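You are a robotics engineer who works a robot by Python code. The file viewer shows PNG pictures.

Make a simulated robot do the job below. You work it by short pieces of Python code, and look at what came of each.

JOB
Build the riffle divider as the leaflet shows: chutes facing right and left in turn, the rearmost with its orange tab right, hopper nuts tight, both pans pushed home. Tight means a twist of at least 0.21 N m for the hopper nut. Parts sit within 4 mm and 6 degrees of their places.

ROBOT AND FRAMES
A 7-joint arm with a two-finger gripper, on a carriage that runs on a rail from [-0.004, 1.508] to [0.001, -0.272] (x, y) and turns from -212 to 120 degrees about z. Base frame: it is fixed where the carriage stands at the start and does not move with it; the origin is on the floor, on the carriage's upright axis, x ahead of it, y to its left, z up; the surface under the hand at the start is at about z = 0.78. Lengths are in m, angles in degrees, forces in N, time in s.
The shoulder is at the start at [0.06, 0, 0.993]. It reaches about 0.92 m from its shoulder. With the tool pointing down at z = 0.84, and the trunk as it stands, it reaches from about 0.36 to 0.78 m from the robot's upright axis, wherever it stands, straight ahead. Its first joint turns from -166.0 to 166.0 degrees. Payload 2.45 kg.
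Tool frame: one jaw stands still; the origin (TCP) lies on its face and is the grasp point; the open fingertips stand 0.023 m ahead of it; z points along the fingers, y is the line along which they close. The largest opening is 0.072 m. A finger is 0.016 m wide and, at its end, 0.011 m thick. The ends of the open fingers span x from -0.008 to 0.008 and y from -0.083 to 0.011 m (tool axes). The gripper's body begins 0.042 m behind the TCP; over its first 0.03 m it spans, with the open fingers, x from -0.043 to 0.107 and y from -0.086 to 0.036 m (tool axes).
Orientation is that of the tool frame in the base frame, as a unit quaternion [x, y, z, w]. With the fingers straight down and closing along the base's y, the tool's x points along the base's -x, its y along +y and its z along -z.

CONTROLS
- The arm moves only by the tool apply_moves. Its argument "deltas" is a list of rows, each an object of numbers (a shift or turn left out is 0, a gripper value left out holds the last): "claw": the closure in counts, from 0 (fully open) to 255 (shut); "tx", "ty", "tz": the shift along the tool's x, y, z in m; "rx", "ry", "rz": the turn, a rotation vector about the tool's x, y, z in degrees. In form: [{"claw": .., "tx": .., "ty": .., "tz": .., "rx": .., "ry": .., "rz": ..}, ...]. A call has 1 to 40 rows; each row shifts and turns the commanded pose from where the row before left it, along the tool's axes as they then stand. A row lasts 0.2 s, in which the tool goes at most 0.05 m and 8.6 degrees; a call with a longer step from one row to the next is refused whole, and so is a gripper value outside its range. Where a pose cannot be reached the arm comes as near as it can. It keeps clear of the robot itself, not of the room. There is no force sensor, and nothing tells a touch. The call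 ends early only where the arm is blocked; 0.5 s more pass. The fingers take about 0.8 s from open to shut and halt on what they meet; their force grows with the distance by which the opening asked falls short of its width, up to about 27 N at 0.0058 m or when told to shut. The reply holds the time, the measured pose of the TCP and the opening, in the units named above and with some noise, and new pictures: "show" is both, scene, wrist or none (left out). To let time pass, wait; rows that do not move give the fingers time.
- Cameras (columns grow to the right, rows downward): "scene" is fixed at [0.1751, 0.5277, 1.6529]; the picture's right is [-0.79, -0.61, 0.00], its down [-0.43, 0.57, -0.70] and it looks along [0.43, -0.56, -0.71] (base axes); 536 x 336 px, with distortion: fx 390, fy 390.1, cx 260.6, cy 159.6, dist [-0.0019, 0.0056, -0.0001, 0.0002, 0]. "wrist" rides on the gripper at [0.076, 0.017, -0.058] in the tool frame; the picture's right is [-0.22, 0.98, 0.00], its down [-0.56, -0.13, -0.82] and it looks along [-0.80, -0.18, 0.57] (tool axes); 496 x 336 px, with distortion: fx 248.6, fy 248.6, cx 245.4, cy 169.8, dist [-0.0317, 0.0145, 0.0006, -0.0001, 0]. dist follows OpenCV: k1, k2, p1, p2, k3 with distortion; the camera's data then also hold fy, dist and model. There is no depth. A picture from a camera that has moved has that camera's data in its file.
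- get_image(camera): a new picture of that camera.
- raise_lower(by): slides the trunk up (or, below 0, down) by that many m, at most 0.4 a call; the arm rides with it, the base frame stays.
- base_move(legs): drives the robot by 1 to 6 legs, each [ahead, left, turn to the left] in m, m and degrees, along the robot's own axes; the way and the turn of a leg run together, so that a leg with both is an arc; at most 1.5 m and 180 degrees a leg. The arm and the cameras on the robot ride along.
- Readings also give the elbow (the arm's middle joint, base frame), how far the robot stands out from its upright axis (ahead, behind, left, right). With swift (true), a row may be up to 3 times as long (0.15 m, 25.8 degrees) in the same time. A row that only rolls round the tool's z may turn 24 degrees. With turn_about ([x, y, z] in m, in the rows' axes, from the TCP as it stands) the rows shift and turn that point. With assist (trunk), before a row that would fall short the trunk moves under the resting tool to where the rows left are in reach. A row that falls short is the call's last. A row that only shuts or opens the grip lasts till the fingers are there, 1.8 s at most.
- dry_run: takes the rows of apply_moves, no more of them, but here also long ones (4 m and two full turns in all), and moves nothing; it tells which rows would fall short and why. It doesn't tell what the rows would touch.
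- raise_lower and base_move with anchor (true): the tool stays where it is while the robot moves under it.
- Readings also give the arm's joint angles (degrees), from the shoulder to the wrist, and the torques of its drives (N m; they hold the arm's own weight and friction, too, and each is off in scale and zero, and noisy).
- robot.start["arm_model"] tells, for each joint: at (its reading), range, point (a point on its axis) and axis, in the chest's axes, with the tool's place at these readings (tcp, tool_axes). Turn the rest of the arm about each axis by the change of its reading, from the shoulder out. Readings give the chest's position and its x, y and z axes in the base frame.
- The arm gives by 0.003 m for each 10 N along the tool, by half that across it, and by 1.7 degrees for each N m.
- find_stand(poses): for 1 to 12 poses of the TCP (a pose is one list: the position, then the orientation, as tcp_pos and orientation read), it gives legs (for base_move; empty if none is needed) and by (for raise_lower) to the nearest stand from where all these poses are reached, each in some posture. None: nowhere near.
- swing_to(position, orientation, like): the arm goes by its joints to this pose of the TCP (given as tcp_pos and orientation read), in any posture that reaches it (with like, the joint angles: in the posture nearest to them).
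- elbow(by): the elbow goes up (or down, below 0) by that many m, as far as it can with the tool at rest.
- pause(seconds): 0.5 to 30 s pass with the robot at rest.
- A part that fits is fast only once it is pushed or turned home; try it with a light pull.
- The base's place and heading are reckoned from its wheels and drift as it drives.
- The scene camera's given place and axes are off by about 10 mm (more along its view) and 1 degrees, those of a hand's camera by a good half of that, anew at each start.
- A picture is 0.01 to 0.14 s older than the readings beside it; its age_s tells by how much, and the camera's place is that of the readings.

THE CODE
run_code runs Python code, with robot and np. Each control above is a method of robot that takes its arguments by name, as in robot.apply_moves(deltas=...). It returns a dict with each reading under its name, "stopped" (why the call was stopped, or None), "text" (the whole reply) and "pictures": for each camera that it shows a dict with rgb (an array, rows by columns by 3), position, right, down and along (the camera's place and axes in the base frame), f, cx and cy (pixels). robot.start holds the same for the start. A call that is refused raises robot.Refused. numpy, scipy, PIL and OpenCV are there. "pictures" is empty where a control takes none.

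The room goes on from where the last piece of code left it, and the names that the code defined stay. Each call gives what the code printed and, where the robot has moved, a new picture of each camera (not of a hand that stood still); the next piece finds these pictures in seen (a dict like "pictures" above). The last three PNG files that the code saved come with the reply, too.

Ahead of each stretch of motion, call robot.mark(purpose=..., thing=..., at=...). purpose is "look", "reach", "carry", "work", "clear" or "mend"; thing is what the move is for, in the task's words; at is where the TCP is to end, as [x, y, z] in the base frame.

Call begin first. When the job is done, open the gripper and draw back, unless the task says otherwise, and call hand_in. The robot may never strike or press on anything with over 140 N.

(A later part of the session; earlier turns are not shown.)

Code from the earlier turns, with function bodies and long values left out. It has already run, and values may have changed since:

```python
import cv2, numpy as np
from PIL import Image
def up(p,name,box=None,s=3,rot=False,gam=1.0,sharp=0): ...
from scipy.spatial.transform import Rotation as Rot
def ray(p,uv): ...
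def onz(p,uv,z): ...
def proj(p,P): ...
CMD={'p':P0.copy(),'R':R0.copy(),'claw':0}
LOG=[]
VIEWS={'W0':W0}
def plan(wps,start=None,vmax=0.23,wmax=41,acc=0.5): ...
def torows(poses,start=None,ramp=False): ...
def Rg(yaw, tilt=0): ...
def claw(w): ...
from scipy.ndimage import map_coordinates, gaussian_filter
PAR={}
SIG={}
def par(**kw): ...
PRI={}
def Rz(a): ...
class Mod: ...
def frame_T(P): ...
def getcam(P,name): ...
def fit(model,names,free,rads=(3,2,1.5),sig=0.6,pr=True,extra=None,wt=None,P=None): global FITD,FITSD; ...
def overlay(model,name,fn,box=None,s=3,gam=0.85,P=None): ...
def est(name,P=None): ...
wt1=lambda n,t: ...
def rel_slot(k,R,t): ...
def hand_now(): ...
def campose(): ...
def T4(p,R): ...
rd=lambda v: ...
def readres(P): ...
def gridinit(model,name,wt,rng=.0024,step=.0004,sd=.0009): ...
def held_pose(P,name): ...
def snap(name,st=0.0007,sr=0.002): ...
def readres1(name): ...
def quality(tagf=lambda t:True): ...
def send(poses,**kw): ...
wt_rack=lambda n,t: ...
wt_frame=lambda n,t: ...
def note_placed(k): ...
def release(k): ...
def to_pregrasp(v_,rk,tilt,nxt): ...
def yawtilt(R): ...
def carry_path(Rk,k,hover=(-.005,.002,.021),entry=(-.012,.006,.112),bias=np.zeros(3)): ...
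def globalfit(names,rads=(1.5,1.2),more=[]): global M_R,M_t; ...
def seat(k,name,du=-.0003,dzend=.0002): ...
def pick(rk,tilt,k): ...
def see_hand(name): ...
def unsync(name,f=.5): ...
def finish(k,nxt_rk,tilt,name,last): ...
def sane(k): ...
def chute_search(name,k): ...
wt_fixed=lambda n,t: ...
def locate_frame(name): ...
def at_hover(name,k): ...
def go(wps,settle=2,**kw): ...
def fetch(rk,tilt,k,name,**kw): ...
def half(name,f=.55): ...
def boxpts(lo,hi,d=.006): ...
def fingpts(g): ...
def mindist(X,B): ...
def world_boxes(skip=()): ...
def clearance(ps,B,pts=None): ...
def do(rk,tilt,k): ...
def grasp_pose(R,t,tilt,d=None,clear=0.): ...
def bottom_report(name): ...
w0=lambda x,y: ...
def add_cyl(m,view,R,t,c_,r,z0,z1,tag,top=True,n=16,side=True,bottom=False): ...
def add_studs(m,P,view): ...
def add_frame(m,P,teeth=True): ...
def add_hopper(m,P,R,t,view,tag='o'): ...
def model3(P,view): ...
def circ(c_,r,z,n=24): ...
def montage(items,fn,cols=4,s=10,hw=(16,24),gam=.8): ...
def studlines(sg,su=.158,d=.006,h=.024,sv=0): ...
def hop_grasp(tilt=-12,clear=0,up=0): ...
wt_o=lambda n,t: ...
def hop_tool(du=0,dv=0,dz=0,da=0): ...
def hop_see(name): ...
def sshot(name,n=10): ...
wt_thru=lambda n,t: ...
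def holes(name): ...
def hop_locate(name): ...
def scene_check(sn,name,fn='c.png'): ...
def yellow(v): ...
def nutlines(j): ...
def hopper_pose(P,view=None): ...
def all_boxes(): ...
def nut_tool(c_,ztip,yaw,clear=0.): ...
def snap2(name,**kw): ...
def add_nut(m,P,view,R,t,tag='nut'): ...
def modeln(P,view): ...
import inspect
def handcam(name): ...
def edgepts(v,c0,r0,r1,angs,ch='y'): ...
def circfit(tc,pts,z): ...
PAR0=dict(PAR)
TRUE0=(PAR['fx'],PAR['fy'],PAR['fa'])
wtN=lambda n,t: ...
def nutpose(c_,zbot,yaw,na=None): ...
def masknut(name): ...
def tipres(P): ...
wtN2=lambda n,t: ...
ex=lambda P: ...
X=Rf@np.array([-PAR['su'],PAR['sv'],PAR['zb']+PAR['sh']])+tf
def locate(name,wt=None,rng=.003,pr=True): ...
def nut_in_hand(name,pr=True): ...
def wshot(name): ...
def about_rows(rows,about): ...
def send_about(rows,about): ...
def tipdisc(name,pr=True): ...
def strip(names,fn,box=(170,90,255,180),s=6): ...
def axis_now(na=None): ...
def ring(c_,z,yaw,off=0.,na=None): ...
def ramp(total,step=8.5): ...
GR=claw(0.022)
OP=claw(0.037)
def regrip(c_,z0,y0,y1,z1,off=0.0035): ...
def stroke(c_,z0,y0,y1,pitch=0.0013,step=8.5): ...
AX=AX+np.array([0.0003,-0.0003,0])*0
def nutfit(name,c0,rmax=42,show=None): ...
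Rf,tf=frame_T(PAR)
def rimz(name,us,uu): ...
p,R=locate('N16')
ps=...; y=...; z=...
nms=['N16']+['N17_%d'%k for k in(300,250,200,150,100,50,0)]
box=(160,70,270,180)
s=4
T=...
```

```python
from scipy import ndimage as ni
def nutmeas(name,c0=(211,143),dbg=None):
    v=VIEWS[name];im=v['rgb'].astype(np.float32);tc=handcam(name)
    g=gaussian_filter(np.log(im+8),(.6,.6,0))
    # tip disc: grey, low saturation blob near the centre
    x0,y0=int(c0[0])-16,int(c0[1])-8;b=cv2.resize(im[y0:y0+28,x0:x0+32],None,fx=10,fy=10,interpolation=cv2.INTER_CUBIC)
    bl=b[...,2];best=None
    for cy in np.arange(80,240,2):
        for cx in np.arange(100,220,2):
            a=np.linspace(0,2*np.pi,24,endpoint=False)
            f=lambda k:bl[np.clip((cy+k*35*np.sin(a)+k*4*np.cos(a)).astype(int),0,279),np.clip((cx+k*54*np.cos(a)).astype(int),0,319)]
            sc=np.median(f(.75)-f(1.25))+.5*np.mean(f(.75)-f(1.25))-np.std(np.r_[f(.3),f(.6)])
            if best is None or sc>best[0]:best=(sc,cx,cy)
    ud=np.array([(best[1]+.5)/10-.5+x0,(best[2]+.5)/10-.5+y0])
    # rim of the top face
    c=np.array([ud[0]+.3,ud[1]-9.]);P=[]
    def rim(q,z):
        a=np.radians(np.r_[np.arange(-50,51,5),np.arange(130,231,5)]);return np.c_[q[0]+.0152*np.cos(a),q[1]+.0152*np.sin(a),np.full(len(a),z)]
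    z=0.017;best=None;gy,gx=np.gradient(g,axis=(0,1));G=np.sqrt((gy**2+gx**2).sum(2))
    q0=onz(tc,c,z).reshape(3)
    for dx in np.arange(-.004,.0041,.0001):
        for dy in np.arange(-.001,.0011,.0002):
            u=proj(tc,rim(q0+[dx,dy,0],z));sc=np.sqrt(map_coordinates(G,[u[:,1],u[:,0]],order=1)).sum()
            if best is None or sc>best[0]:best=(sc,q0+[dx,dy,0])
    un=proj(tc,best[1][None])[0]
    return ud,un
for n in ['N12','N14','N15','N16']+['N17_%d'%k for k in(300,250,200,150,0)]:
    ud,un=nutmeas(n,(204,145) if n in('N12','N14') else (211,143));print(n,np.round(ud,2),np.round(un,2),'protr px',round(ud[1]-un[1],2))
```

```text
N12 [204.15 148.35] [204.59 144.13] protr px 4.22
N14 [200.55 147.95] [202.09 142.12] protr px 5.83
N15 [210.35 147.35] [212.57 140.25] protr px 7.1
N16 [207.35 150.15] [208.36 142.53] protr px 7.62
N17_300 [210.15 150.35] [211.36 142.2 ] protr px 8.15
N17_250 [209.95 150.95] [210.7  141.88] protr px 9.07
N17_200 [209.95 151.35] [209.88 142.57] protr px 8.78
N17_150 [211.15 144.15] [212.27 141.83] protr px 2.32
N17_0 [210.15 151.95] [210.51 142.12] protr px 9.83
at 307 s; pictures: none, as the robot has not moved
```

```python
CMD['p'][2]=0.9972;z=0.9972
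AX=AX+np.array([0.0003,0.0002,0])
ps=regrip(AX,z,-200,20,0.9962)
send(ps);z=CMD['p'][2]
y=20;wshot('N18_20')
for y1 in (-10,-40,-70,-100,-130):
    ps=stroke(AX,z,y,y1,pitch=0.001);r=send(ps);z=CMD['p'][2];y=y1
    wshot('N18_%d'%(y1+400))
    if abs(r['joint torques'][6])>0.17: break
print('yaw',y)
```

```text
t 314.8 tcp [ 0.5024 -0.1655  0.9962] err mm [ 0.1 -1.2  0. ] rot err [-0.34 -0.06  0.04] grip 0.0286 stopped None
   q [25.9, 30.9, 26.7, 116.6, -33.9, 43.4, -15.3] tau [-1.32, -19.7, 2.97, -5.94, 0.25, -0.3, -0.11]
t 316.1 tcp [ 0.5099 -0.1631  0.9965] err mm [0.3 0.1 0.4] rot err [-0.23  0.02  0.13] grip 0.0286 stopped None
   q [19.6, 30.4, 18.8, 115.1, -27.2, 43.0, 8.5] tau [-0.78, -19.87, 1.09, -6.66, 0.02, -0.3, 0.04]
t 318.0 tcp [ 0.5165 -0.1655  0.9957] err mm [-0.1  0.3 -0.3] rot err [-0.07  0.15  0.12] grip 0.0286 stopped None
   q [15.0, 30.3, 12.4, 113.6, -21.5, 43.3, 32.7] tau [-1.8, -23.39, 1.65, -5.82, 0.44, 0.44, 0.1]
t 319.9 tcp [ 0.5218 -0.1714  0.9974] err mm [0.6 0.2 1.4] rot err [0.16 0.03 0.04] grip 0.0285 stopped None
   q [9.3, 30.4, 4.1, 112.5, -14.4, 43.4, 55.6] tau [-0.89, -19.07, 0.12, -6.66, 0.01, -0.55, 0.07]
t 321.2 tcp [ 0.5237 -0.1776  0.9956] err mm [ 1.3  1.3 -0.3] rot err [0.   0.   0.51] grip 0.0285 stopped None
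   q [3.5, 30.5, -4.6, 112.1, -7.6, 43.6, 78.0] tau [-0.57, -19.71, -1.01, -4.03, 0.4, 0.45, 0.32]
yaw -100
at 321 s; pictures: scene, wrist
```

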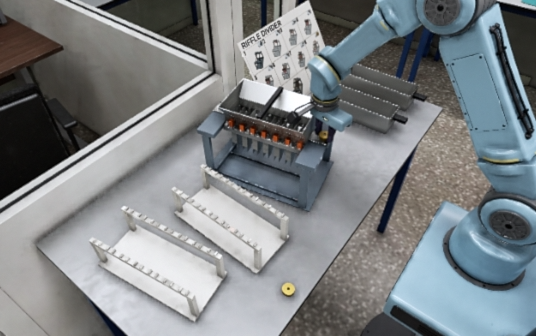

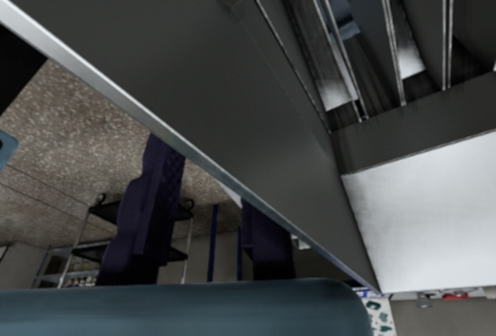

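```python
ps=[(*ring(AX,z,-103),GR),(*ring(AX,z,-106),GR)]
r=send(ps);y=-106
g=robot.get_image(camera='scene');print(g.keys())
```

```text
t 321.9 tcp [ 0.5222 -0.1787  0.9982] err mm [0.  1.7 2.3] rot err [-0.16  0.02  0.56] grip 0.0285 stopped None
   q [2.4, 30.6, -6.3, 112.1, -6.2, 43.6, 82.4] tau [-0.2, -18.89, -1.28, -3.88, 0.38, 0.59, 0.31]
dict_keys(['stopped', 'text', 'taken', 'pictures'])
at 322 s; pictures: scene, wrist
```

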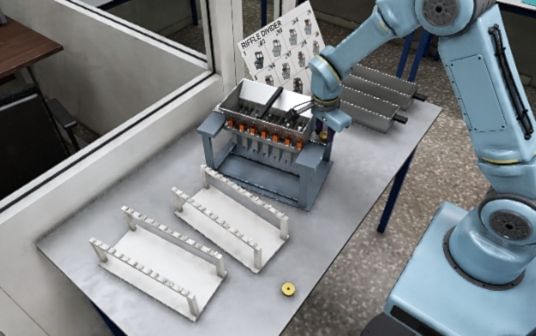

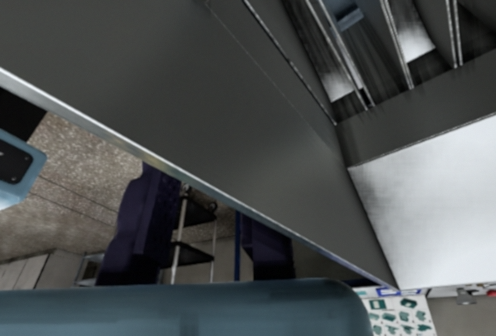

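```python
sshot('Sd0');VIEWS['Sd0']['onframe']=True;wshot('D0')
U=Rz(PAR['fa'])@np.array([1.,0,0])
CMD['p']=CMD['p']+np.array([0.0003,0.001,0.0005])*0
p0=CMD['p'].copy();R0=CMD['R'].copy()
robot.mark(purpose='work',thing='riffle divider frame, drawn nearer to reach the rear hopper nut',at=[float(x) for x in p0-0.057*U])
r=send([(p0-U*d+[0,0,d/8],R0,255) for d in(0.0015,0.003,0.004,0.004)])
sshot('Sd1');wshot('D1')
a,b_=VIEWS['Sd0']['rgb'].astype(float),VIEWS['Sd1']['rgb'].astype(float)
up(np.clip(128+2*(b_-a),0,255).astype(np.uint8),'/tmp/a.png',box=(180,50,380,230),s=5)
a,b_=VIEWS['D0']['rgb'].astype(float),VIEWS['D1']['rgb'].astype(float)
up(np.clip(128+2*(b_-a),0,255).astype(np.uint8),'/tmp/b.png',s=2)
```

```text
t 322.8 tcp [ 0.5221 -0.1789  0.9982] err mm [3.8 2.4 1.8] rot err [-0.05 -0.32 -0.01] grip 0.0285 stopped None
   q [2.4, 30.4, -6.3, 112.5, -5.8, 43.2, 82.7] tau [1.21, -19.84, -2.36, -0.19, -0.35, 1.83, 0.08]
at 323 s; pictures: scene, wrist, a.png, b.png
```

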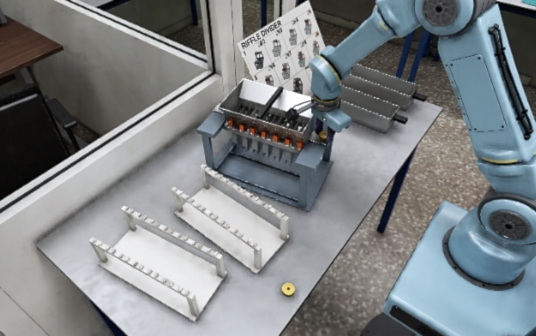

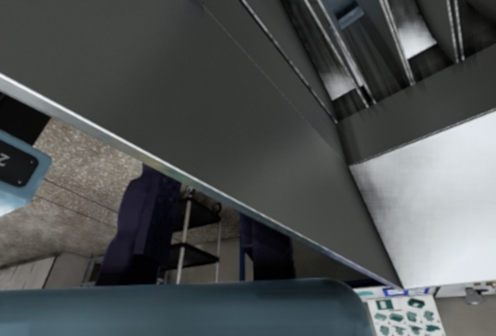

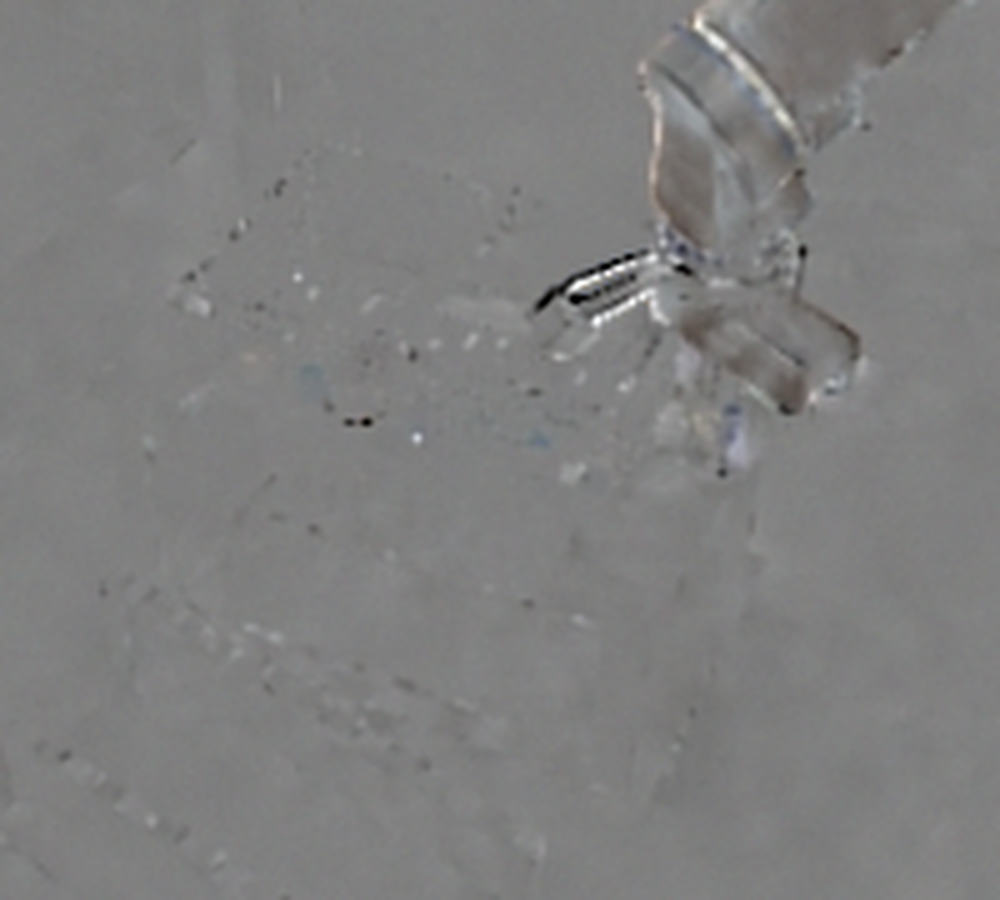

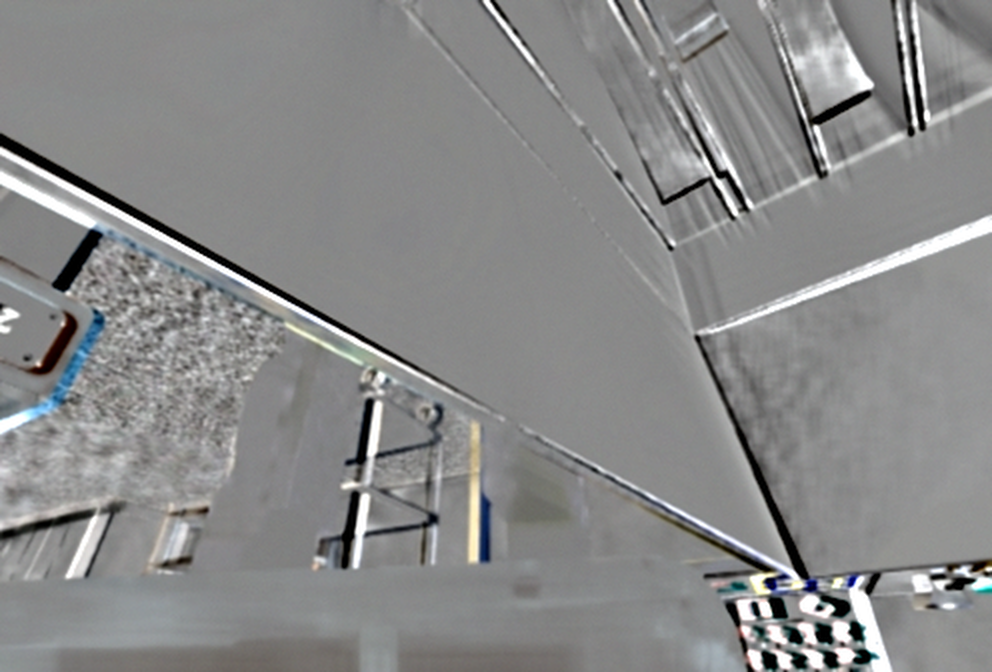

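```python
AM=robot.start['arm_model']
def fk(q,chest):
    pts=[np.array(x,float) for x in AM['point']];ax=[np.array(x,float)/np.linalg.norm(x) for x in AM['axis']];tcp=np.array(AM['tcp']);Rt=np.array(AM['tool_axes']).T
    for i in range(7):
        Q=Rot.from_rotvec(ax[i]*np.radians(q[i]-AM['at'][i])).as_matrix()
        for j in range(i+1,7): pts[j]=pts[i]+Q@(pts[j]-pts[i]);ax[j]=Q@ax[j]
        tcp=pts[i]+Q@(tcp-pts[i]);Rt=Q@Rt
    return [x+chest for x in pts],ax,tcp+chest,Rt
def gravfeat(l):
    pts,ax,tcp,Rt=fk(l['joint angles'],np.array(l['chest position']))
    cs=[pts[3],(pts[3]+pts[1])/2,pts[5],(pts[3]+pts[5])/2,pts[6],tcp,tcp+.05*Rt[:,0],tcp+.05*Rt[:,1]];lk=[3,3,5,5,6,7,7,7]
    F=np.zeros((7,len(cs)+7));F[:,len(cs):]=np.eye(7)
    for j,(c,k) in enumerate(zip(cs,lk)):
        for i in range(k): F[i,j]=ax[i]@np.cross(c-pts[i],[0,0,9.81])
    return F
L=[l for l in LOG if 'joint torques' in l and l['time']<222.5]
A=np.vstack([gravfeat(l) for l in L]);yv=np.concatenate([l['joint torques'] for l in L]);sgm=np.array([.5,.7,.6,.5,.15,.15,.05]);w=np.tile(1/sgm,len(L))
GM=np.linalg.lstsq(A*w[:,None],yv*w,rcond=1e-6)[0];res=(yv-A@GM).reshape(-1,7);print(len(L),np.round(GM,2),np.round(res.std(0),2))
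def wrench(l,at=(0,-0.0143,0.02),mom=True):
    pts,ax,tcp,Rt=fk(l['joint angles'],np.array(l['chest position']));c=tcp+Rt@np.array(at)
    J=np.array([np.r_[np.cross(ax[i],c-pts[i]),ax[i]] for i in range(7)]);t=np.array(l['joint torques'])-gravfeat(l)@GM;s_=res.std(0)
    pri=np.diag([1/50,1/50,1/50,1/.3,1/.3,1/1.]) if mom else np.diag([1/50,1/50,1/50,1e3,1e3,1e3])
    return np.linalg.lstsq(np.vstack([J/s_[:,None],pri]),np.r_[t/s_,np.zeros(6)],rcond=None)[0]
for l in LOG[-8:]: print(l['time'],np.round(wrench(l),2))
r=send([(p0-U*d+[0,0,d/8],R0,255) for d in(0.006,0.008,0.010,0.010)]);print(np.round(wrench(r),2))
sshot('Sd2');wshot('D2')
a,b_=VIEWS['Sd0']['rgb'].astype(float),VIEWS['Sd2']['rgb'].astype(float)
up(np.clip(128+2*(b_-a),0,255).astype(np.uint8),'/tmp/a.png',box=(180,50,380,230),s=5)
```

```text
93 [  2.14   2.15  38.95   0.27 -60.58  24.21   0.07  -0.22  -0.51  -1.73  -0.37   0.17   0.05   0.01  -0.03] [0.37 0.85 0.26 0.49 0.08 0.11 0.04]
307.3 [-1.72  1.73  1.98  0.13 -0.02  0.  ]
314.8 [1.78 1.87 0.01 0.2  0.08 0.04]
316.1 [ 3.28 -0.06 -1.05 -0.01  0.18 -0.12]
318.0 [-1.31  2.6   5.53  0.   -0.03 -0.09]
319.9 [ 4.68  0.24 -4.26 -0.25  0.18 -0.11]
321.2 [-1.43  0.52 -3.35 -0.01 -0.06 -0.35]
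321.9 [-1.7   0.01 -4.07  0.1   0.05 -0.35]
322.8 [-11.73  -1.84  -0.81  -0.    -0.07  -0.18]
t 323.7 tcp [ 0.5217 -0.1789  0.9982] err mm [9.3 3.6 1.1] rot err [ 0.03 -0.99  0.06] grip 0.0285 stopped None
   q [2.6, 29.9, -6.2, 113.2, -5.2, 41.9, 82.7] tau [2.95, -19.86, -3.56, 5.37, -0.86, 4.22, 0.07]
[-26.7   -3.06   3.22   0.04  -0.03  -0.24]
at 324 s; pictures: scene, wrist, a.png
```

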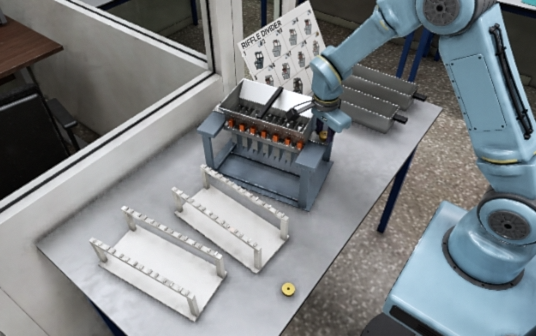

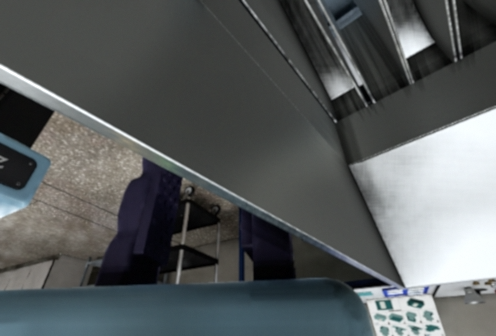

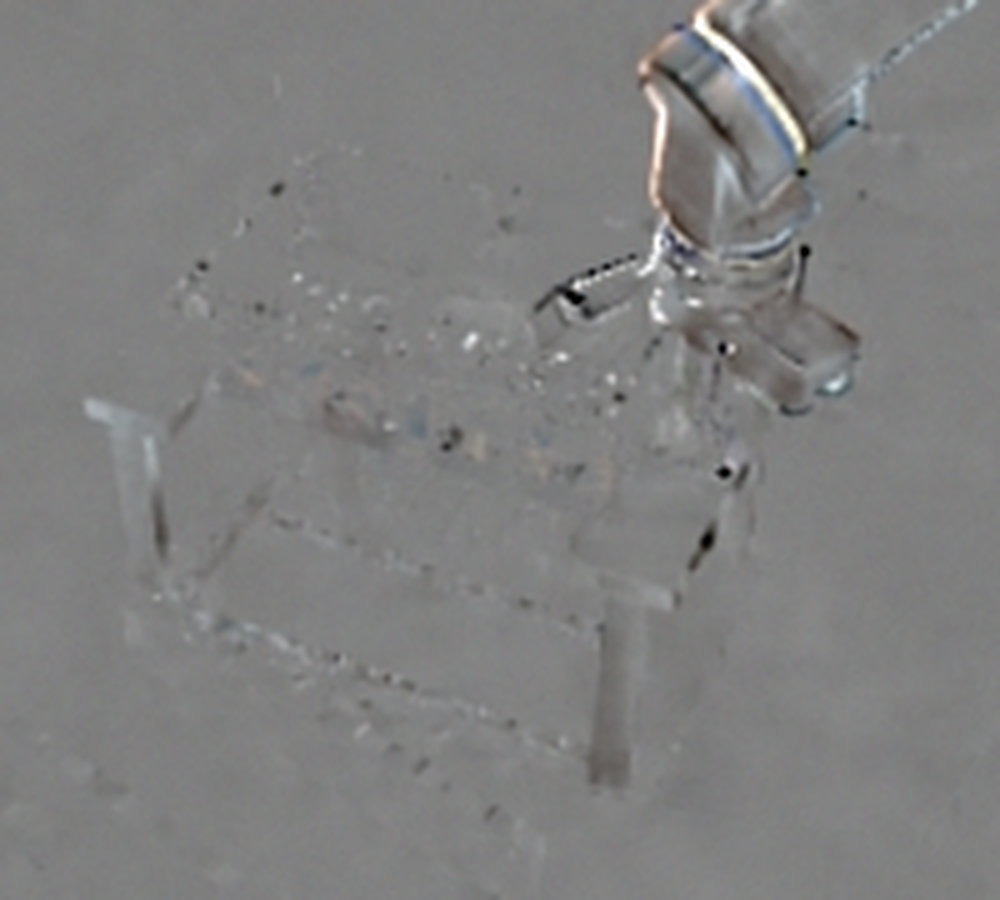

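```python
r=send([(p0-U*d+[0,0,0.00125],R0,255) for d in(0.0125,0.015,0.0175,0.0175)]);print(np.round(wrench(r),2))
sshot('Sd3');wshot('D3')
a,b_=VIEWS['Sd0']['rgb'].astype(float),VIEWS['Sd3']['rgb'].astype(float)
up(np.clip(128+2*(b_-a),0,255).astype(np.uint8),'/tmp/a.png',box=(180,50,380,230),s=5)
```

```text
t 324.8 tcp [ 0.5193 -0.1787  0.9975] err mm [14.3  5.4  0.4] rot err [ 0.14 -1.9   0.15] grip 0.0285 stopped None
   q [2.9, 29.2, -6.0, 114.5, -4.4, 40.2, 82.6] tau [5.88, -19.29, -5.9, 10.79, -1.67, 6.04, -0.1]
[-40.34  -7.41   5.27   0.25  -0.1   -0.18]
at 325 s; pictures: scene, wrist, a.png
```

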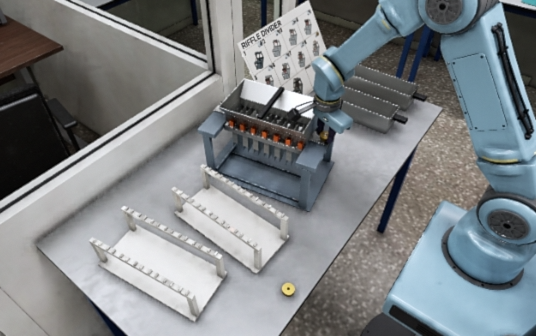

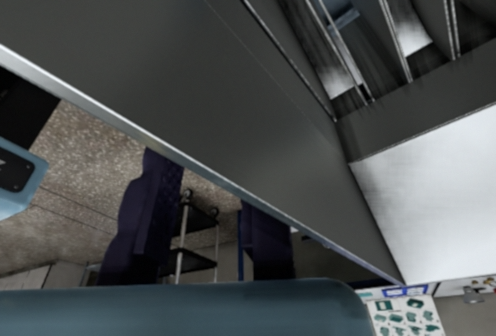

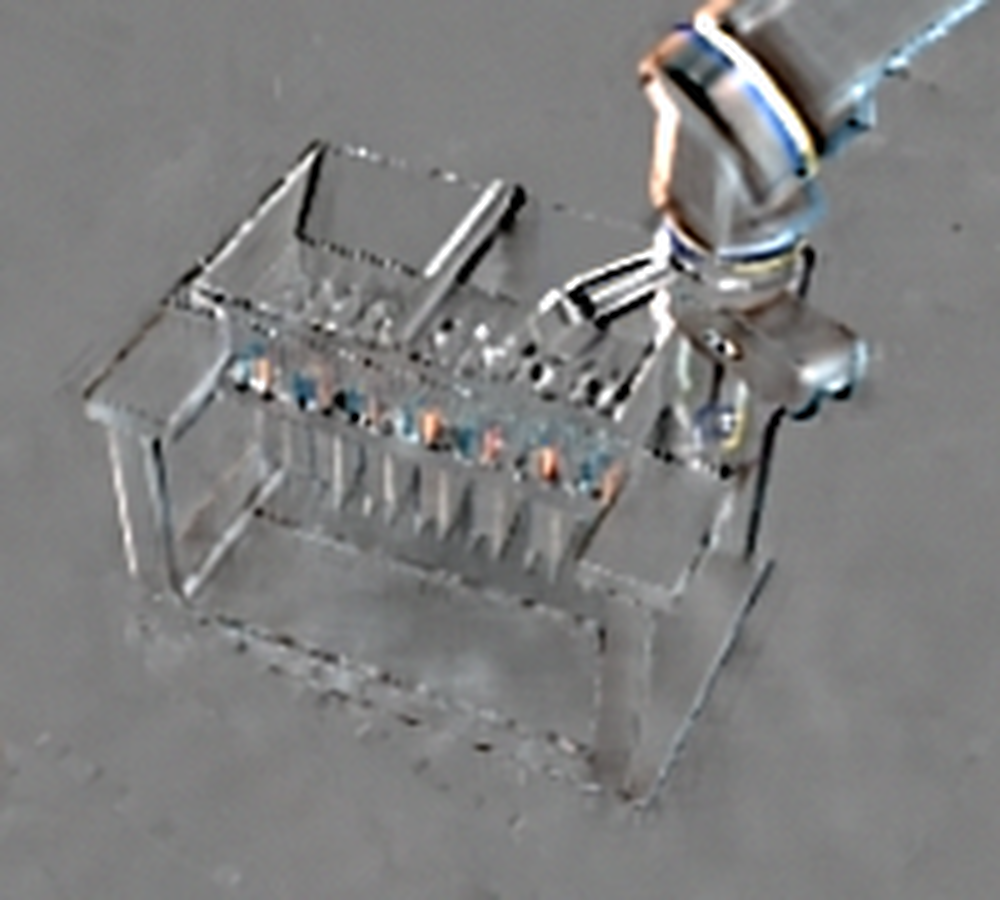

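```python
for q4 in (2,5,10,15,20,25,30,35,40):
    pts,ax,tcp,Rt=fk([0,60,0,q4,0,60,0],np.zeros(3));print(q4,round(np.linalg.norm(pts[5]-pts[1]),4),end=' | ')
print()
def reachtest(p,R):
    mid=(CMD['p']+[0,0,.08],Rg(-20),255)
    rows=torows([mid,(np.array([0.7,-0.12,1.08]),Rg(60),255),(np.array(p),R,255)])
    return robot.dry_run(deltas=rows)['text']
for z_ in(0.997,1.02):
    for x_ in(0.775,0.78,0.785,0.79,0.795):
        print(z_,x_,reachtest([x_,-0.12,z_],Rg(90))[:260].replace('\n',' '))
```

```text
2 0.7313 | 5 0.7327 | 10 0.734 | 15 0.7339 | 20 0.7324 | 25 0.7295 | 30 0.7253 | 35 0.7197 | 40 0.7128 | 
0.997 0.775 every row is in reach
0.997 0.78 every row is in reach
0.997 0.785 every row is in reach
0.997 0.79 would fall short: row 3 (row 3: the arm is stretched; short by 0.006 m and 1.0 degrees; no clear posture reaches the last pose from here; it does with the tool turned by [14.0, -26.0, 0.0] degrees about the base axes; with assist the robot looks for a place fr
0.997 0.795 would fall short: row 3 (row 3: the arm is stretched; short by 0.014 m and 3.0 degrees; no clear posture reaches the last pose from here; it does with the tool turned by [14.0, -26.0, 0.0] degrees about the base axes; with assist the robot looks for a place fr
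1.02 0.775 every row is in reach
1.02 0.78 every row is in reach
1.02 0.785 would fall short: row 3 (row 3: the arm is stretched; short by 0.003 m and 1.0 degrees; another posture of the arm reaches the last pose; with assist the robot looks for a place from which the rows are in reach)
1.02 0.79 would fall short: row 3 (row 3: the arm is stretched; short by 0.01 m and 2.0 degrees; no clear posture reaches the last pose from here; it does with the tool turned by [14.0, -26.0, 0.0] degrees about the base axes; with assist the robot looks for a place fro
1.02 0.795 would fall short: row 3 (row 3: the arm is stretched; short by 0.017 m and 4.0 degrees; no clear posture reaches the last pose from here; it does with the tool turned by [14.0, -26.0, 0.0] degrees about the base axes; with assist the robot looks for a place fr
at 325 s; pictures: scene, wrist
```

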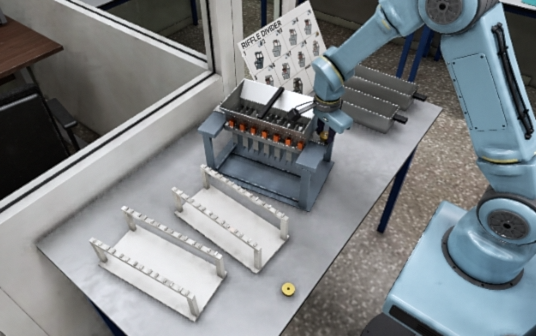

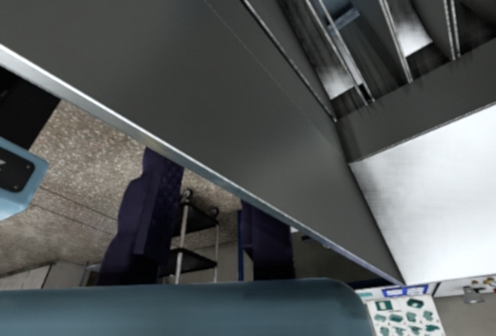

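```python
ds=0.0175+np.cumsum([.002]+[.004]*13+[.003])
r=send([(p0-U*d+[0,0,0.001],R0,255) for d in ds]);print(ds[-1],np.round(wrench(r),2))
sshot('Sd4');wshot('D4')
up(VIEWS['Sd4'],'/tmp/a.png',box=(180,50,400,240),s=5)
```

```text
t 328.1 tcp [ 0.4669 -0.1914  0.9978] err mm [17.6  4.5  0.9] rot err [-0.02 -1.88 -0.1 ] grip 0.0281 stopped None
   q [6.3, 24.2, -4.7, 124.4, -3.7, 34.1, 82.5] tau [7.44, -14.72, -7.29, 13.35, -2.23, 6.05, -0.24]
0.07450000000000002 [-42.58 -10.7    1.06   0.04  -0.    -0.09]
at 328 s; pictures: scene, wrist, a.png
```

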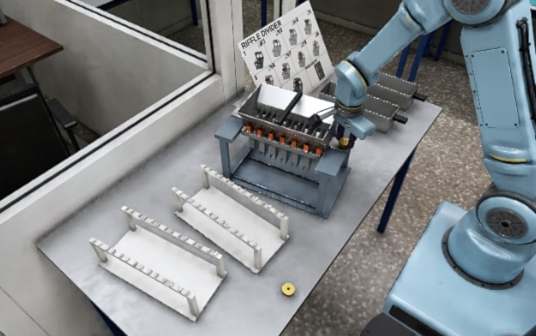

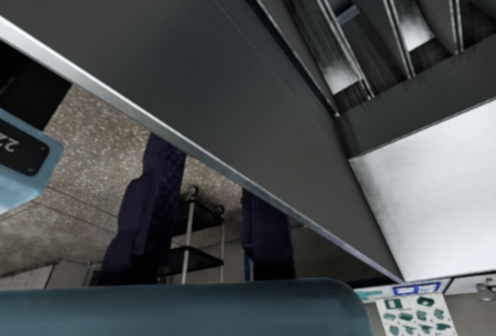

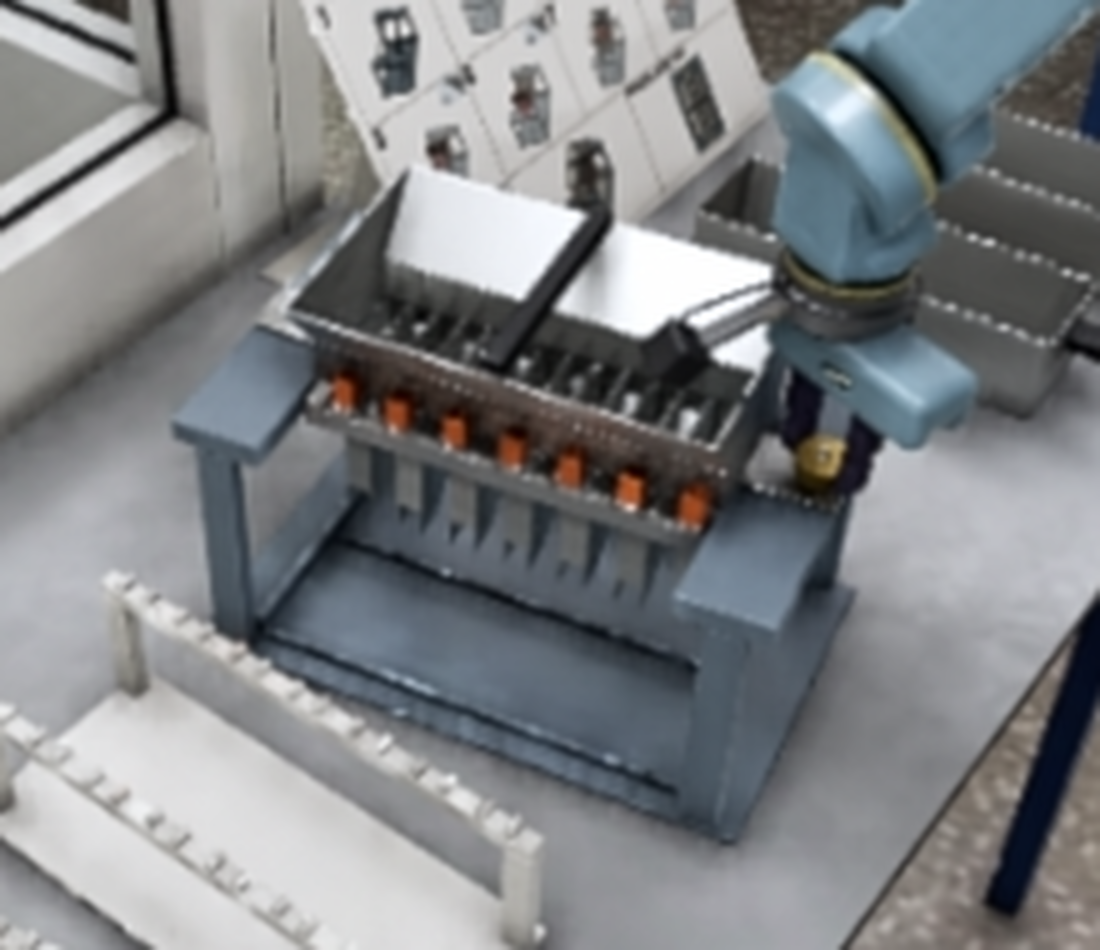

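```python
p1=p0-U*0.0563+[0,0,0.001]
robot.mark(purpose='clear',thing='front hopper nut',at=[float(x) for x in p1])
pc=CMD['p'].copy()
r=send([(pc+(p1-pc)*f,R0,255) for f in(.3,.7,1,1)]);print(np.round(wrench(r),2))
wshot('D5');sshot('Sd5');VIEWS['Sd5']['onframe']=True
PARF=dict(PAR)
PAR['fx']-=0.056*U[0];PAR['fy']-=0.056*U[1]
def scene_frame(name,init):
    Q=dict(PAR0);Q.update({k:PAR[k] for k in('sh','su','sv','el','ew','ou','ov','sd','ed')});Q['fx'],Q['fy'],Q['fa']=init
    sv=dict(PRI),dict(SIG)
    for k,s_ in(('fx',.01),('fy',.01),('fa',.05)):PRI[k]=Q[k];SIG[k]=s_
    fit(model3,[name],['fx','fy','fa'],rads=(3,2,1.5,1.5),wt=lambda n,t:t in('beam','post','plate','orim','obar'),P=Q)
    PRI.update(sv[0]);SIG.update(sv[1]);return Q
Q0=scene_frame('Sd0',TRUE0);Q5=scene_frame('Sd5',(TRUE0[0]-.056*U[0],TRUE0[1]-.056*U[1],TRUE0[2]))
print([round(Q0[k],4) for k in('fx','fy','fa')],[round(Q5[k]-Q0[k],4) for k in('fx','fy','fa')])
overlay(model3,'Sd5','/tmp/a.png',box=(200,60,380,230),s=6,P=Q5)
C=getcam(PAR,'Sd5')
for u in[(38,243),(100,203),(160,162),(215,128)]:print(u,onz(C,np.array(u,float),0.7795))
```

```text
t 329.0 tcp [ 0.467  -0.1923  0.9974] err mm [-0.1 -0.2  0.5] rot err [-0.14 -0.39 -0.26] grip 0.0284 stopped None
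   q [5.3, 25.3, -5.5, 122.8, -5.1, 36.9, 83.0] tau [-0.57, -16.84, -0.77, -4.76, -0.04, 0.26, -0.07]
[ 0.26 -0.19 -2.36 -0.02  0.28  0.04]
[('Sd0', 308, 0.32)]
[('Sd5', 317, 0.33)]
[np.float64(0.6646), np.float64(-0.1441), np.float64(0.2066)] [np.float64(-0.0544), np.float64(-0.0127), np.float64(-0.0208)]
(38, 243) [0.9848 0.4509 0.7795]
(100, 203) [0.9679 0.2675 0.7795]
(160, 162) [0.9559 0.0479 0.7795]
(215, 128) [ 0.9294 -0.1828  0.7795]
at 329 s; pictures: scene, wrist, a.png
```

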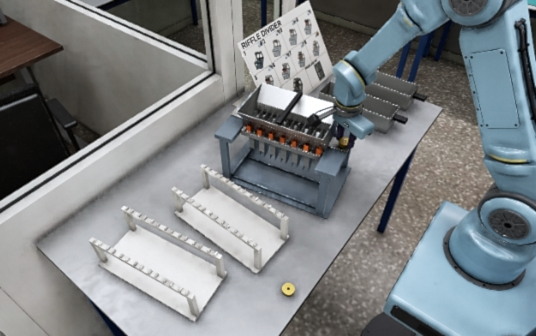

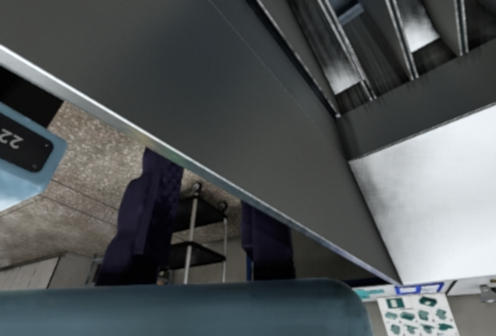

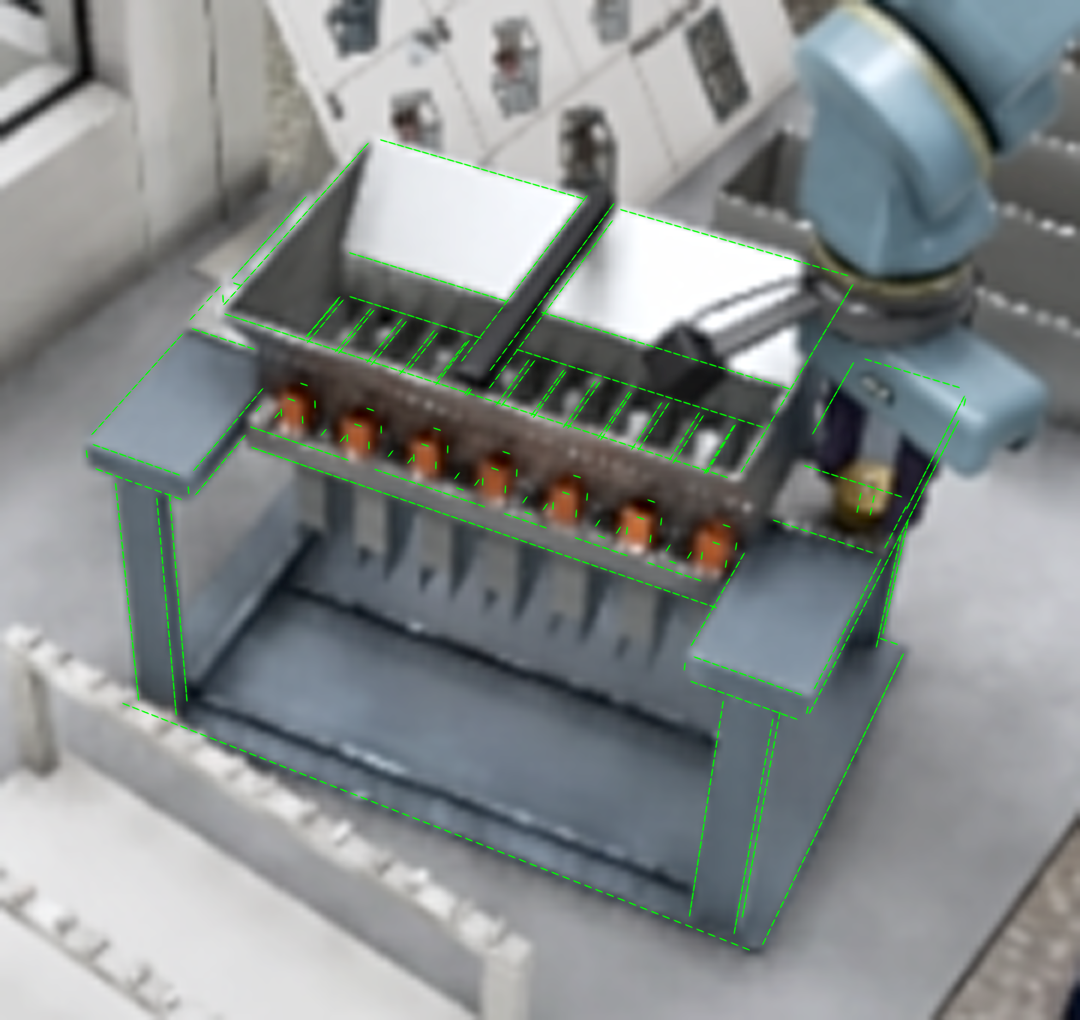

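```python
PAR['fx']=PARF['fx']+Q5['fx']-Q0['fx'];PAR['fy']=PARF['fy']+Q5['fy']-Q0['fy'];PAR['fa']=PARF['fa']+Q5['fa']-Q0['fa']
for k,s_ in(('fx',.002),('fy',.002),('fa',.005)): par(**{k:(PAR[k],s_)})
U=Rz(PAR['fa'])@np.array([1.,0,0]);B=all_boxes()
pc=CMD['p'].copy();R=CMD['R']
c2=np.array([PAR['n2x']-0.0005,PAR['n2y']])
ph,Rh=nut_tool(c2,0.7795+0.0158+0.022,35,clear=0.008)
wps=[dict(p=pc+R@[0,0.002,0]+[0,0,0.004],claw=OP,v=0.05,blend=0.002),dict(p=pc+R@[0,0.002,0]+[0,0,0.022],v=0.1,blend=0.008),dict(p=pc+[-0.04,0.02,0.06],R=Rg(-90),blend=0.03),dict(p=[0.37,0.10,1.0],R=Rg(0),blend=0.07,claw=claw(.05)),dict(p=ph+[0,0,0.06],R=Rh,blend=0.03),dict(p=ph,R=Rh,v=0.12)]
st=dict(CMD);st['claw']=OP
ps=[(pc,R,OP)]+plan(wps,start=st);cl=clearance(ps,B);print(len(ps),cl)
d=robot.dry_run(deltas=torows(ps))['text'];print(d,ph)
```

```text
30 [(8, 8), (17, 10), (29, 11), (34, 14), (38, 17), (41, 20), (45, 24), (48, 27), (51, 31), (55, 34), (58, 37), (61, 37), (62, 42), (57, 54), (52, 55), (50, 51), (65, 54), (87, 66), (107, 84), (114, 105), (122, 119), (133, 114), (142, 107), (131, 95), (113, 80), (86, 64), (56, 54), (28, 51), (15, 51), (15, 51)]
every row is in reach [0.4048 0.1636 0.8403]
at 329 s; pictures: scene, wrist
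```

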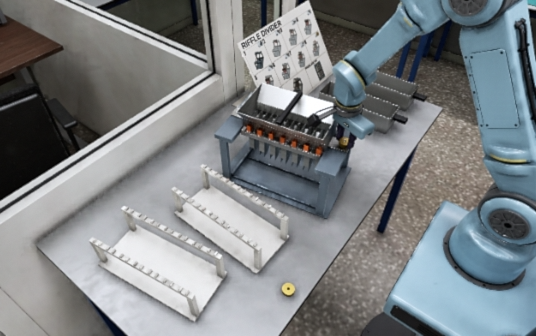

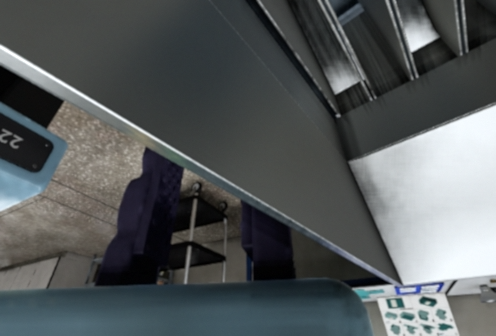

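```python
R0=np.diag([-1.,1.,-1.])
print(Rg(0),yawtilt(CMD['R']))
# names that my helpers read as globals
used=set()
for nm,f in list(globals().items()):
    if inspect.isfunction(f) and f.__globals__ is globals():
        st_=[f.__code__]
        while st_:
            c=st_.pop();used|={n for n in c.co_names if n in globals() and not inspect.isfunction(globals()[n]) and not inspect.ismodule(globals()[n])};st_+=[k for k in c.co_consts if inspect.iscode(k)]
print(sorted(used))
```

```text
[[-1.  0.  0.]
 [ 0.  1.  0.]
 [ 0.  0. -1.]] (np.float64(-106.0), np.float64(-0.0))
['ALLV', 'AM', 'B', 'BODY', 'BOXE', 'CH', 'CMD', 'E', 'FG', 'FITD', 'FITSD', 'FO', 'FR', 'GM', 'GR', 'HAND', 'INFRAME', 'INRACK', 'JJ', 'LAST', 'LEAF', 'LOG', 'M_R', 'M_t', 'Mod', 'NA', 'NH', 'NR', 'OP', 'PAR', 'PAR0', 'PRI', 'R0', 'RK', 'Rf', 'Rot', 'S0', 'SIG', 'SK', 'Slerp', 'T', 'TE', 'TIP', 'TOPE', 'VERT', 'VIEWS', 'W0', 'box', 'c_', 'camk_', 'res', 'robot', 'tf', 'x']
at 329 s; pictures: none, as the robot has not moved
```

```python
TAUSD=res.std(0).copy()
def wrench(l,at=(0,-0.0143,0.02)):
    pts,ax,tcp,Rt=fk(l['joint angles'],np.array(l['chest position']));c=tcp+Rt@np.array(at)
    J=np.array([np.r_[np.cross(ax[i],c-pts[i]),ax[i]] for i in range(7)]);t=np.array(l['joint torques'])-gravfeat(l)@GM
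    pri=np.diag([1/50,1/50,1/50,1/.3,1/.3,1/1.])
    return np.linalg.lstsq(np.vstack([J/TAUSD[:,None],pri]),np.r_[t/TAUSD,np.zeros(6)],rcond=None)[0]
pc=CMD['p'].copy();R=CMD['R']
ph,Rh=nut_tool(c2,0.7795+0.0143+0.022,35,clear=0.008)
wps=[dict(p=pc+R@[0,0.002,0]+[0,0,0.004],claw=OP,v=0.05,blend=0.002),dict(p=pc+R@[0,0.002,0]+[0,0,0.022],v=0.1,blend=0.008),dict(p=pc+[-0.04,0.02,0.06],R=Rg(-92),blend=0.03),dict(p=[0.365,0.12,0.98],R=Rg(15),blend=0.07,claw=claw(.05)),dict(p=ph+[0,0,0.05],R=Rh,blend=0.025),dict(p=ph,R=Rh,v=0.12)]
st=dict(CMD);st['claw']=OP
ps=[(pc,R,OP)]+plan(wps,start=st);cl=clearance(ps,B);print(len(ps),cl)
d=robot.dry_run(deltas=torows(ps))['text'];print(d,ph)
assert 'every row' in d and min(c[0] for c in cl[2:])>=14 and abs(yawtilt(ps[-1][1])[0]-35)<1
robot.mark(purpose='reach',thing='rear hopper nut',at=[float(x) for x in ph])
send(ps+[ps[-1]]*2)
snap('M1');VIEWS['M1']['nuts']=(2,);overlay(modeln,'M1','/tmp/a.png',s=2)
```

```text
23 [(8, 8), (17, 10), (37, 17), (55, 34), (64, 46), (64, 50), (57, 50), (50, 52), (48, 47), (60, 49), (73, 57), (84, 60), (88, 66), (88, 76), (91, 90), (101, 108), (116, 103), (119, 90), (94, 73), (56, 61), (26, 57), (14, 57), (14, 57)]
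every row is in reach [0.3694 0.1751 0.8388]
t 334.4 tcp [0.3723 0.1769 0.8397] err mm [2.9 1.8 0.9] rot err [-0.1   0.33 -0.2 ] grip 0.0486 stopped None
   q [-33.1, 48.4, 13.6, 119.8, -43.0, 18.8, 40.0] tau [-0.85, -23.25, 0.93, -2.27, 0.12, 0.06, 0.03]
at 334 s; pictures: scene, wrist, a.png
```

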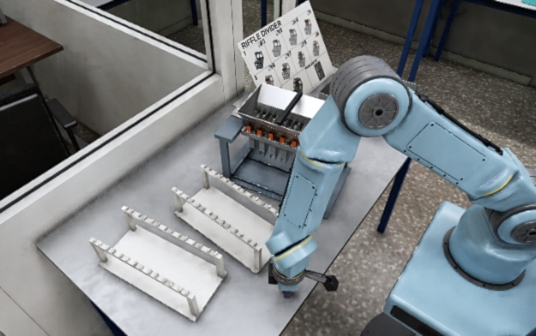

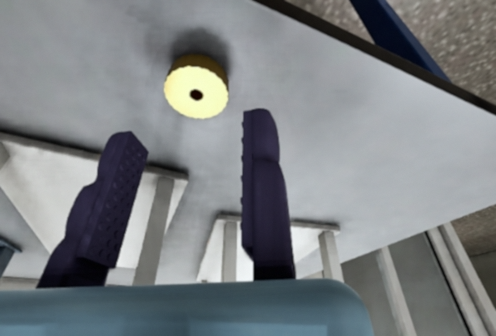

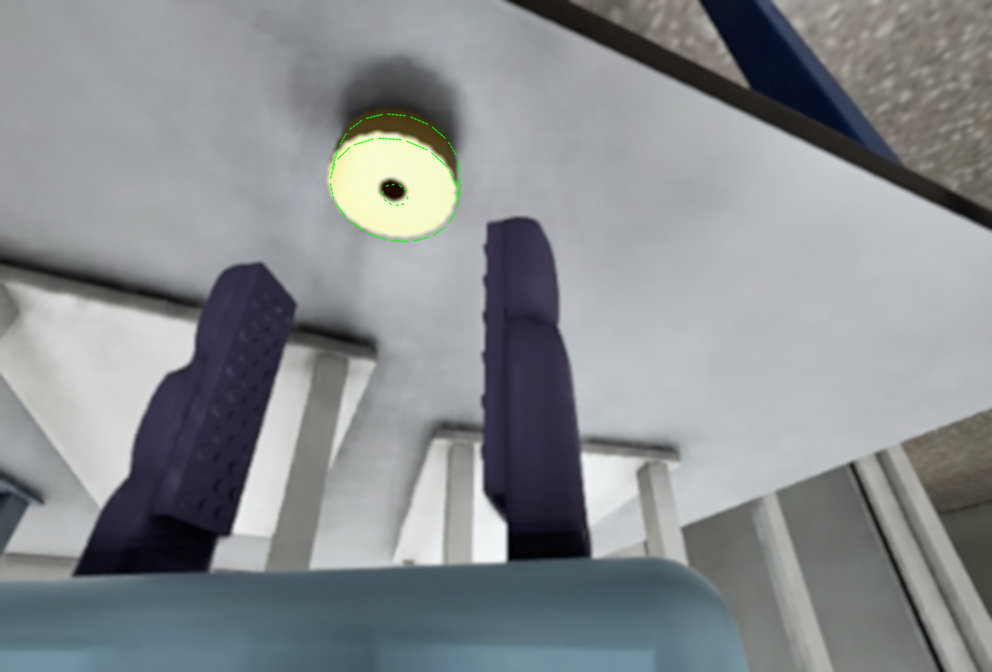

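```python
PAR['nh']=0.014;par(nb=(0.0045,.001),nr=(0.0153,.0003))
for k in('n2x','n2y'):par(**{k:(PAR[k],.004)})
fit(modeln,['M1'],['n2x','n2y','nr'],rads=(4,3,2,1.5));print({k:round(PAR[k],4) for k in('n2x','n2y','nr')})
p,R=est('M1');c2=np.array([PAR['n2x'],PAR['n2y']]);print('nut in tool',R.T@(np.r_[c2,0.7935]-p),p)
for yw in(35,25,15):
    pg,Rgp=nut_tool(c2,0.7795+0.0068,yw,clear=0.0012);print(yw,pg,clearance([(pg,Rgp,claw(.04))],B))
overlay(modeln,'M1','/tmp/a.png',box=(140,35,260,140),s=8)
```

```text
[('M1', 63, 0.17)]
{'n2x': np.float64(0.3835), 'n2y': np.float64(0.1553), 'nr': np.float64(0.0154)}
nut in tool [ 0.0036 -0.0233  0.0451] [0.3734 0.1765 0.8386]
35 [0.374  0.1688 0.8093] [(10, 58)]
25 [0.3765 0.1703 0.8093] [(16, 63)]
15 [0.3792 0.1712 0.8093] [(18, 68)]
at 334 s; pictures: a.png
```

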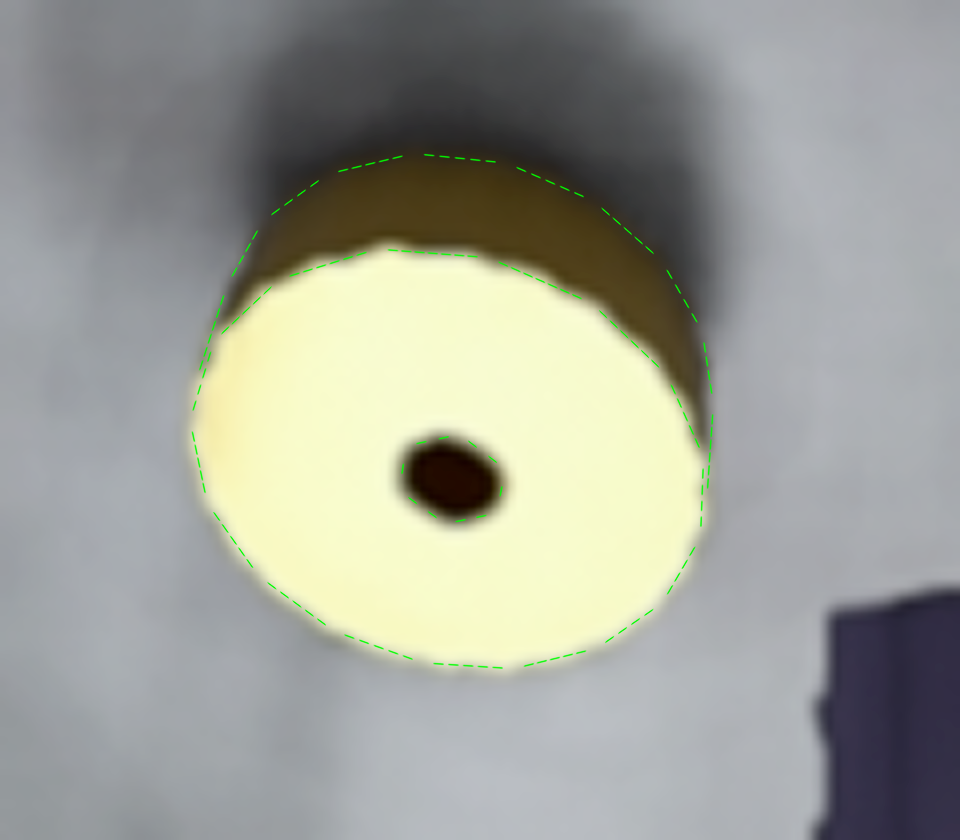

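```python
half('M1',0.75)
pg,R=nut_tool(c2,0.7795+0.0072,35,clear=0.0012)
robot.mark(purpose='reach',thing='rear hopper nut',at=[float(x) for x in pg])
ps=plan([dict(p=pg+R@np.array([0,0.002,-0.012]),R=R,claw=claw(0.042),v=0.08,blend=0.008),dict(p=pg,R=R,claw=claw(0.040),v=0.05)])
ps+=[ps[-1]]+[(pg,R,GR)]*2
send(ps)
snap('M2');u=nut_in_hand('M2');tc=handcam('M2')
for z_ in(.014,.015,.016,.017):print(z_,onz(tc,u,z_))
up(VIEWS['M2'],'/tmp/a.png',box=(130,60,310,220),s=5)
```

```text
t 336.5 tcp [0.3722 0.1689 0.8107] err mm [-1.8  0.1  1. ] rot err [ 0.29 -0.15  0.28] grip 0.0287 stopped None
   q [-35.5, 51.7, 9.0, 120.3, -43.6, 12.4, 42.9] tau [-0.78, -23.38, 0.77, -2.08, 0.04, 0.07, -0.05]
M2 hole px [211.13 142.95] [ 9.2 14.8]
0.014 [ 0.0016 -0.0136  0.014 ]
0.015 [ 0.0006 -0.014   0.015 ]
0.016 [-0.0005 -0.0145  0.016 ]
0.017 [-0.0016 -0.0149  0.017 ]
at 337 s; pictures: scene, wrist, a.png
```

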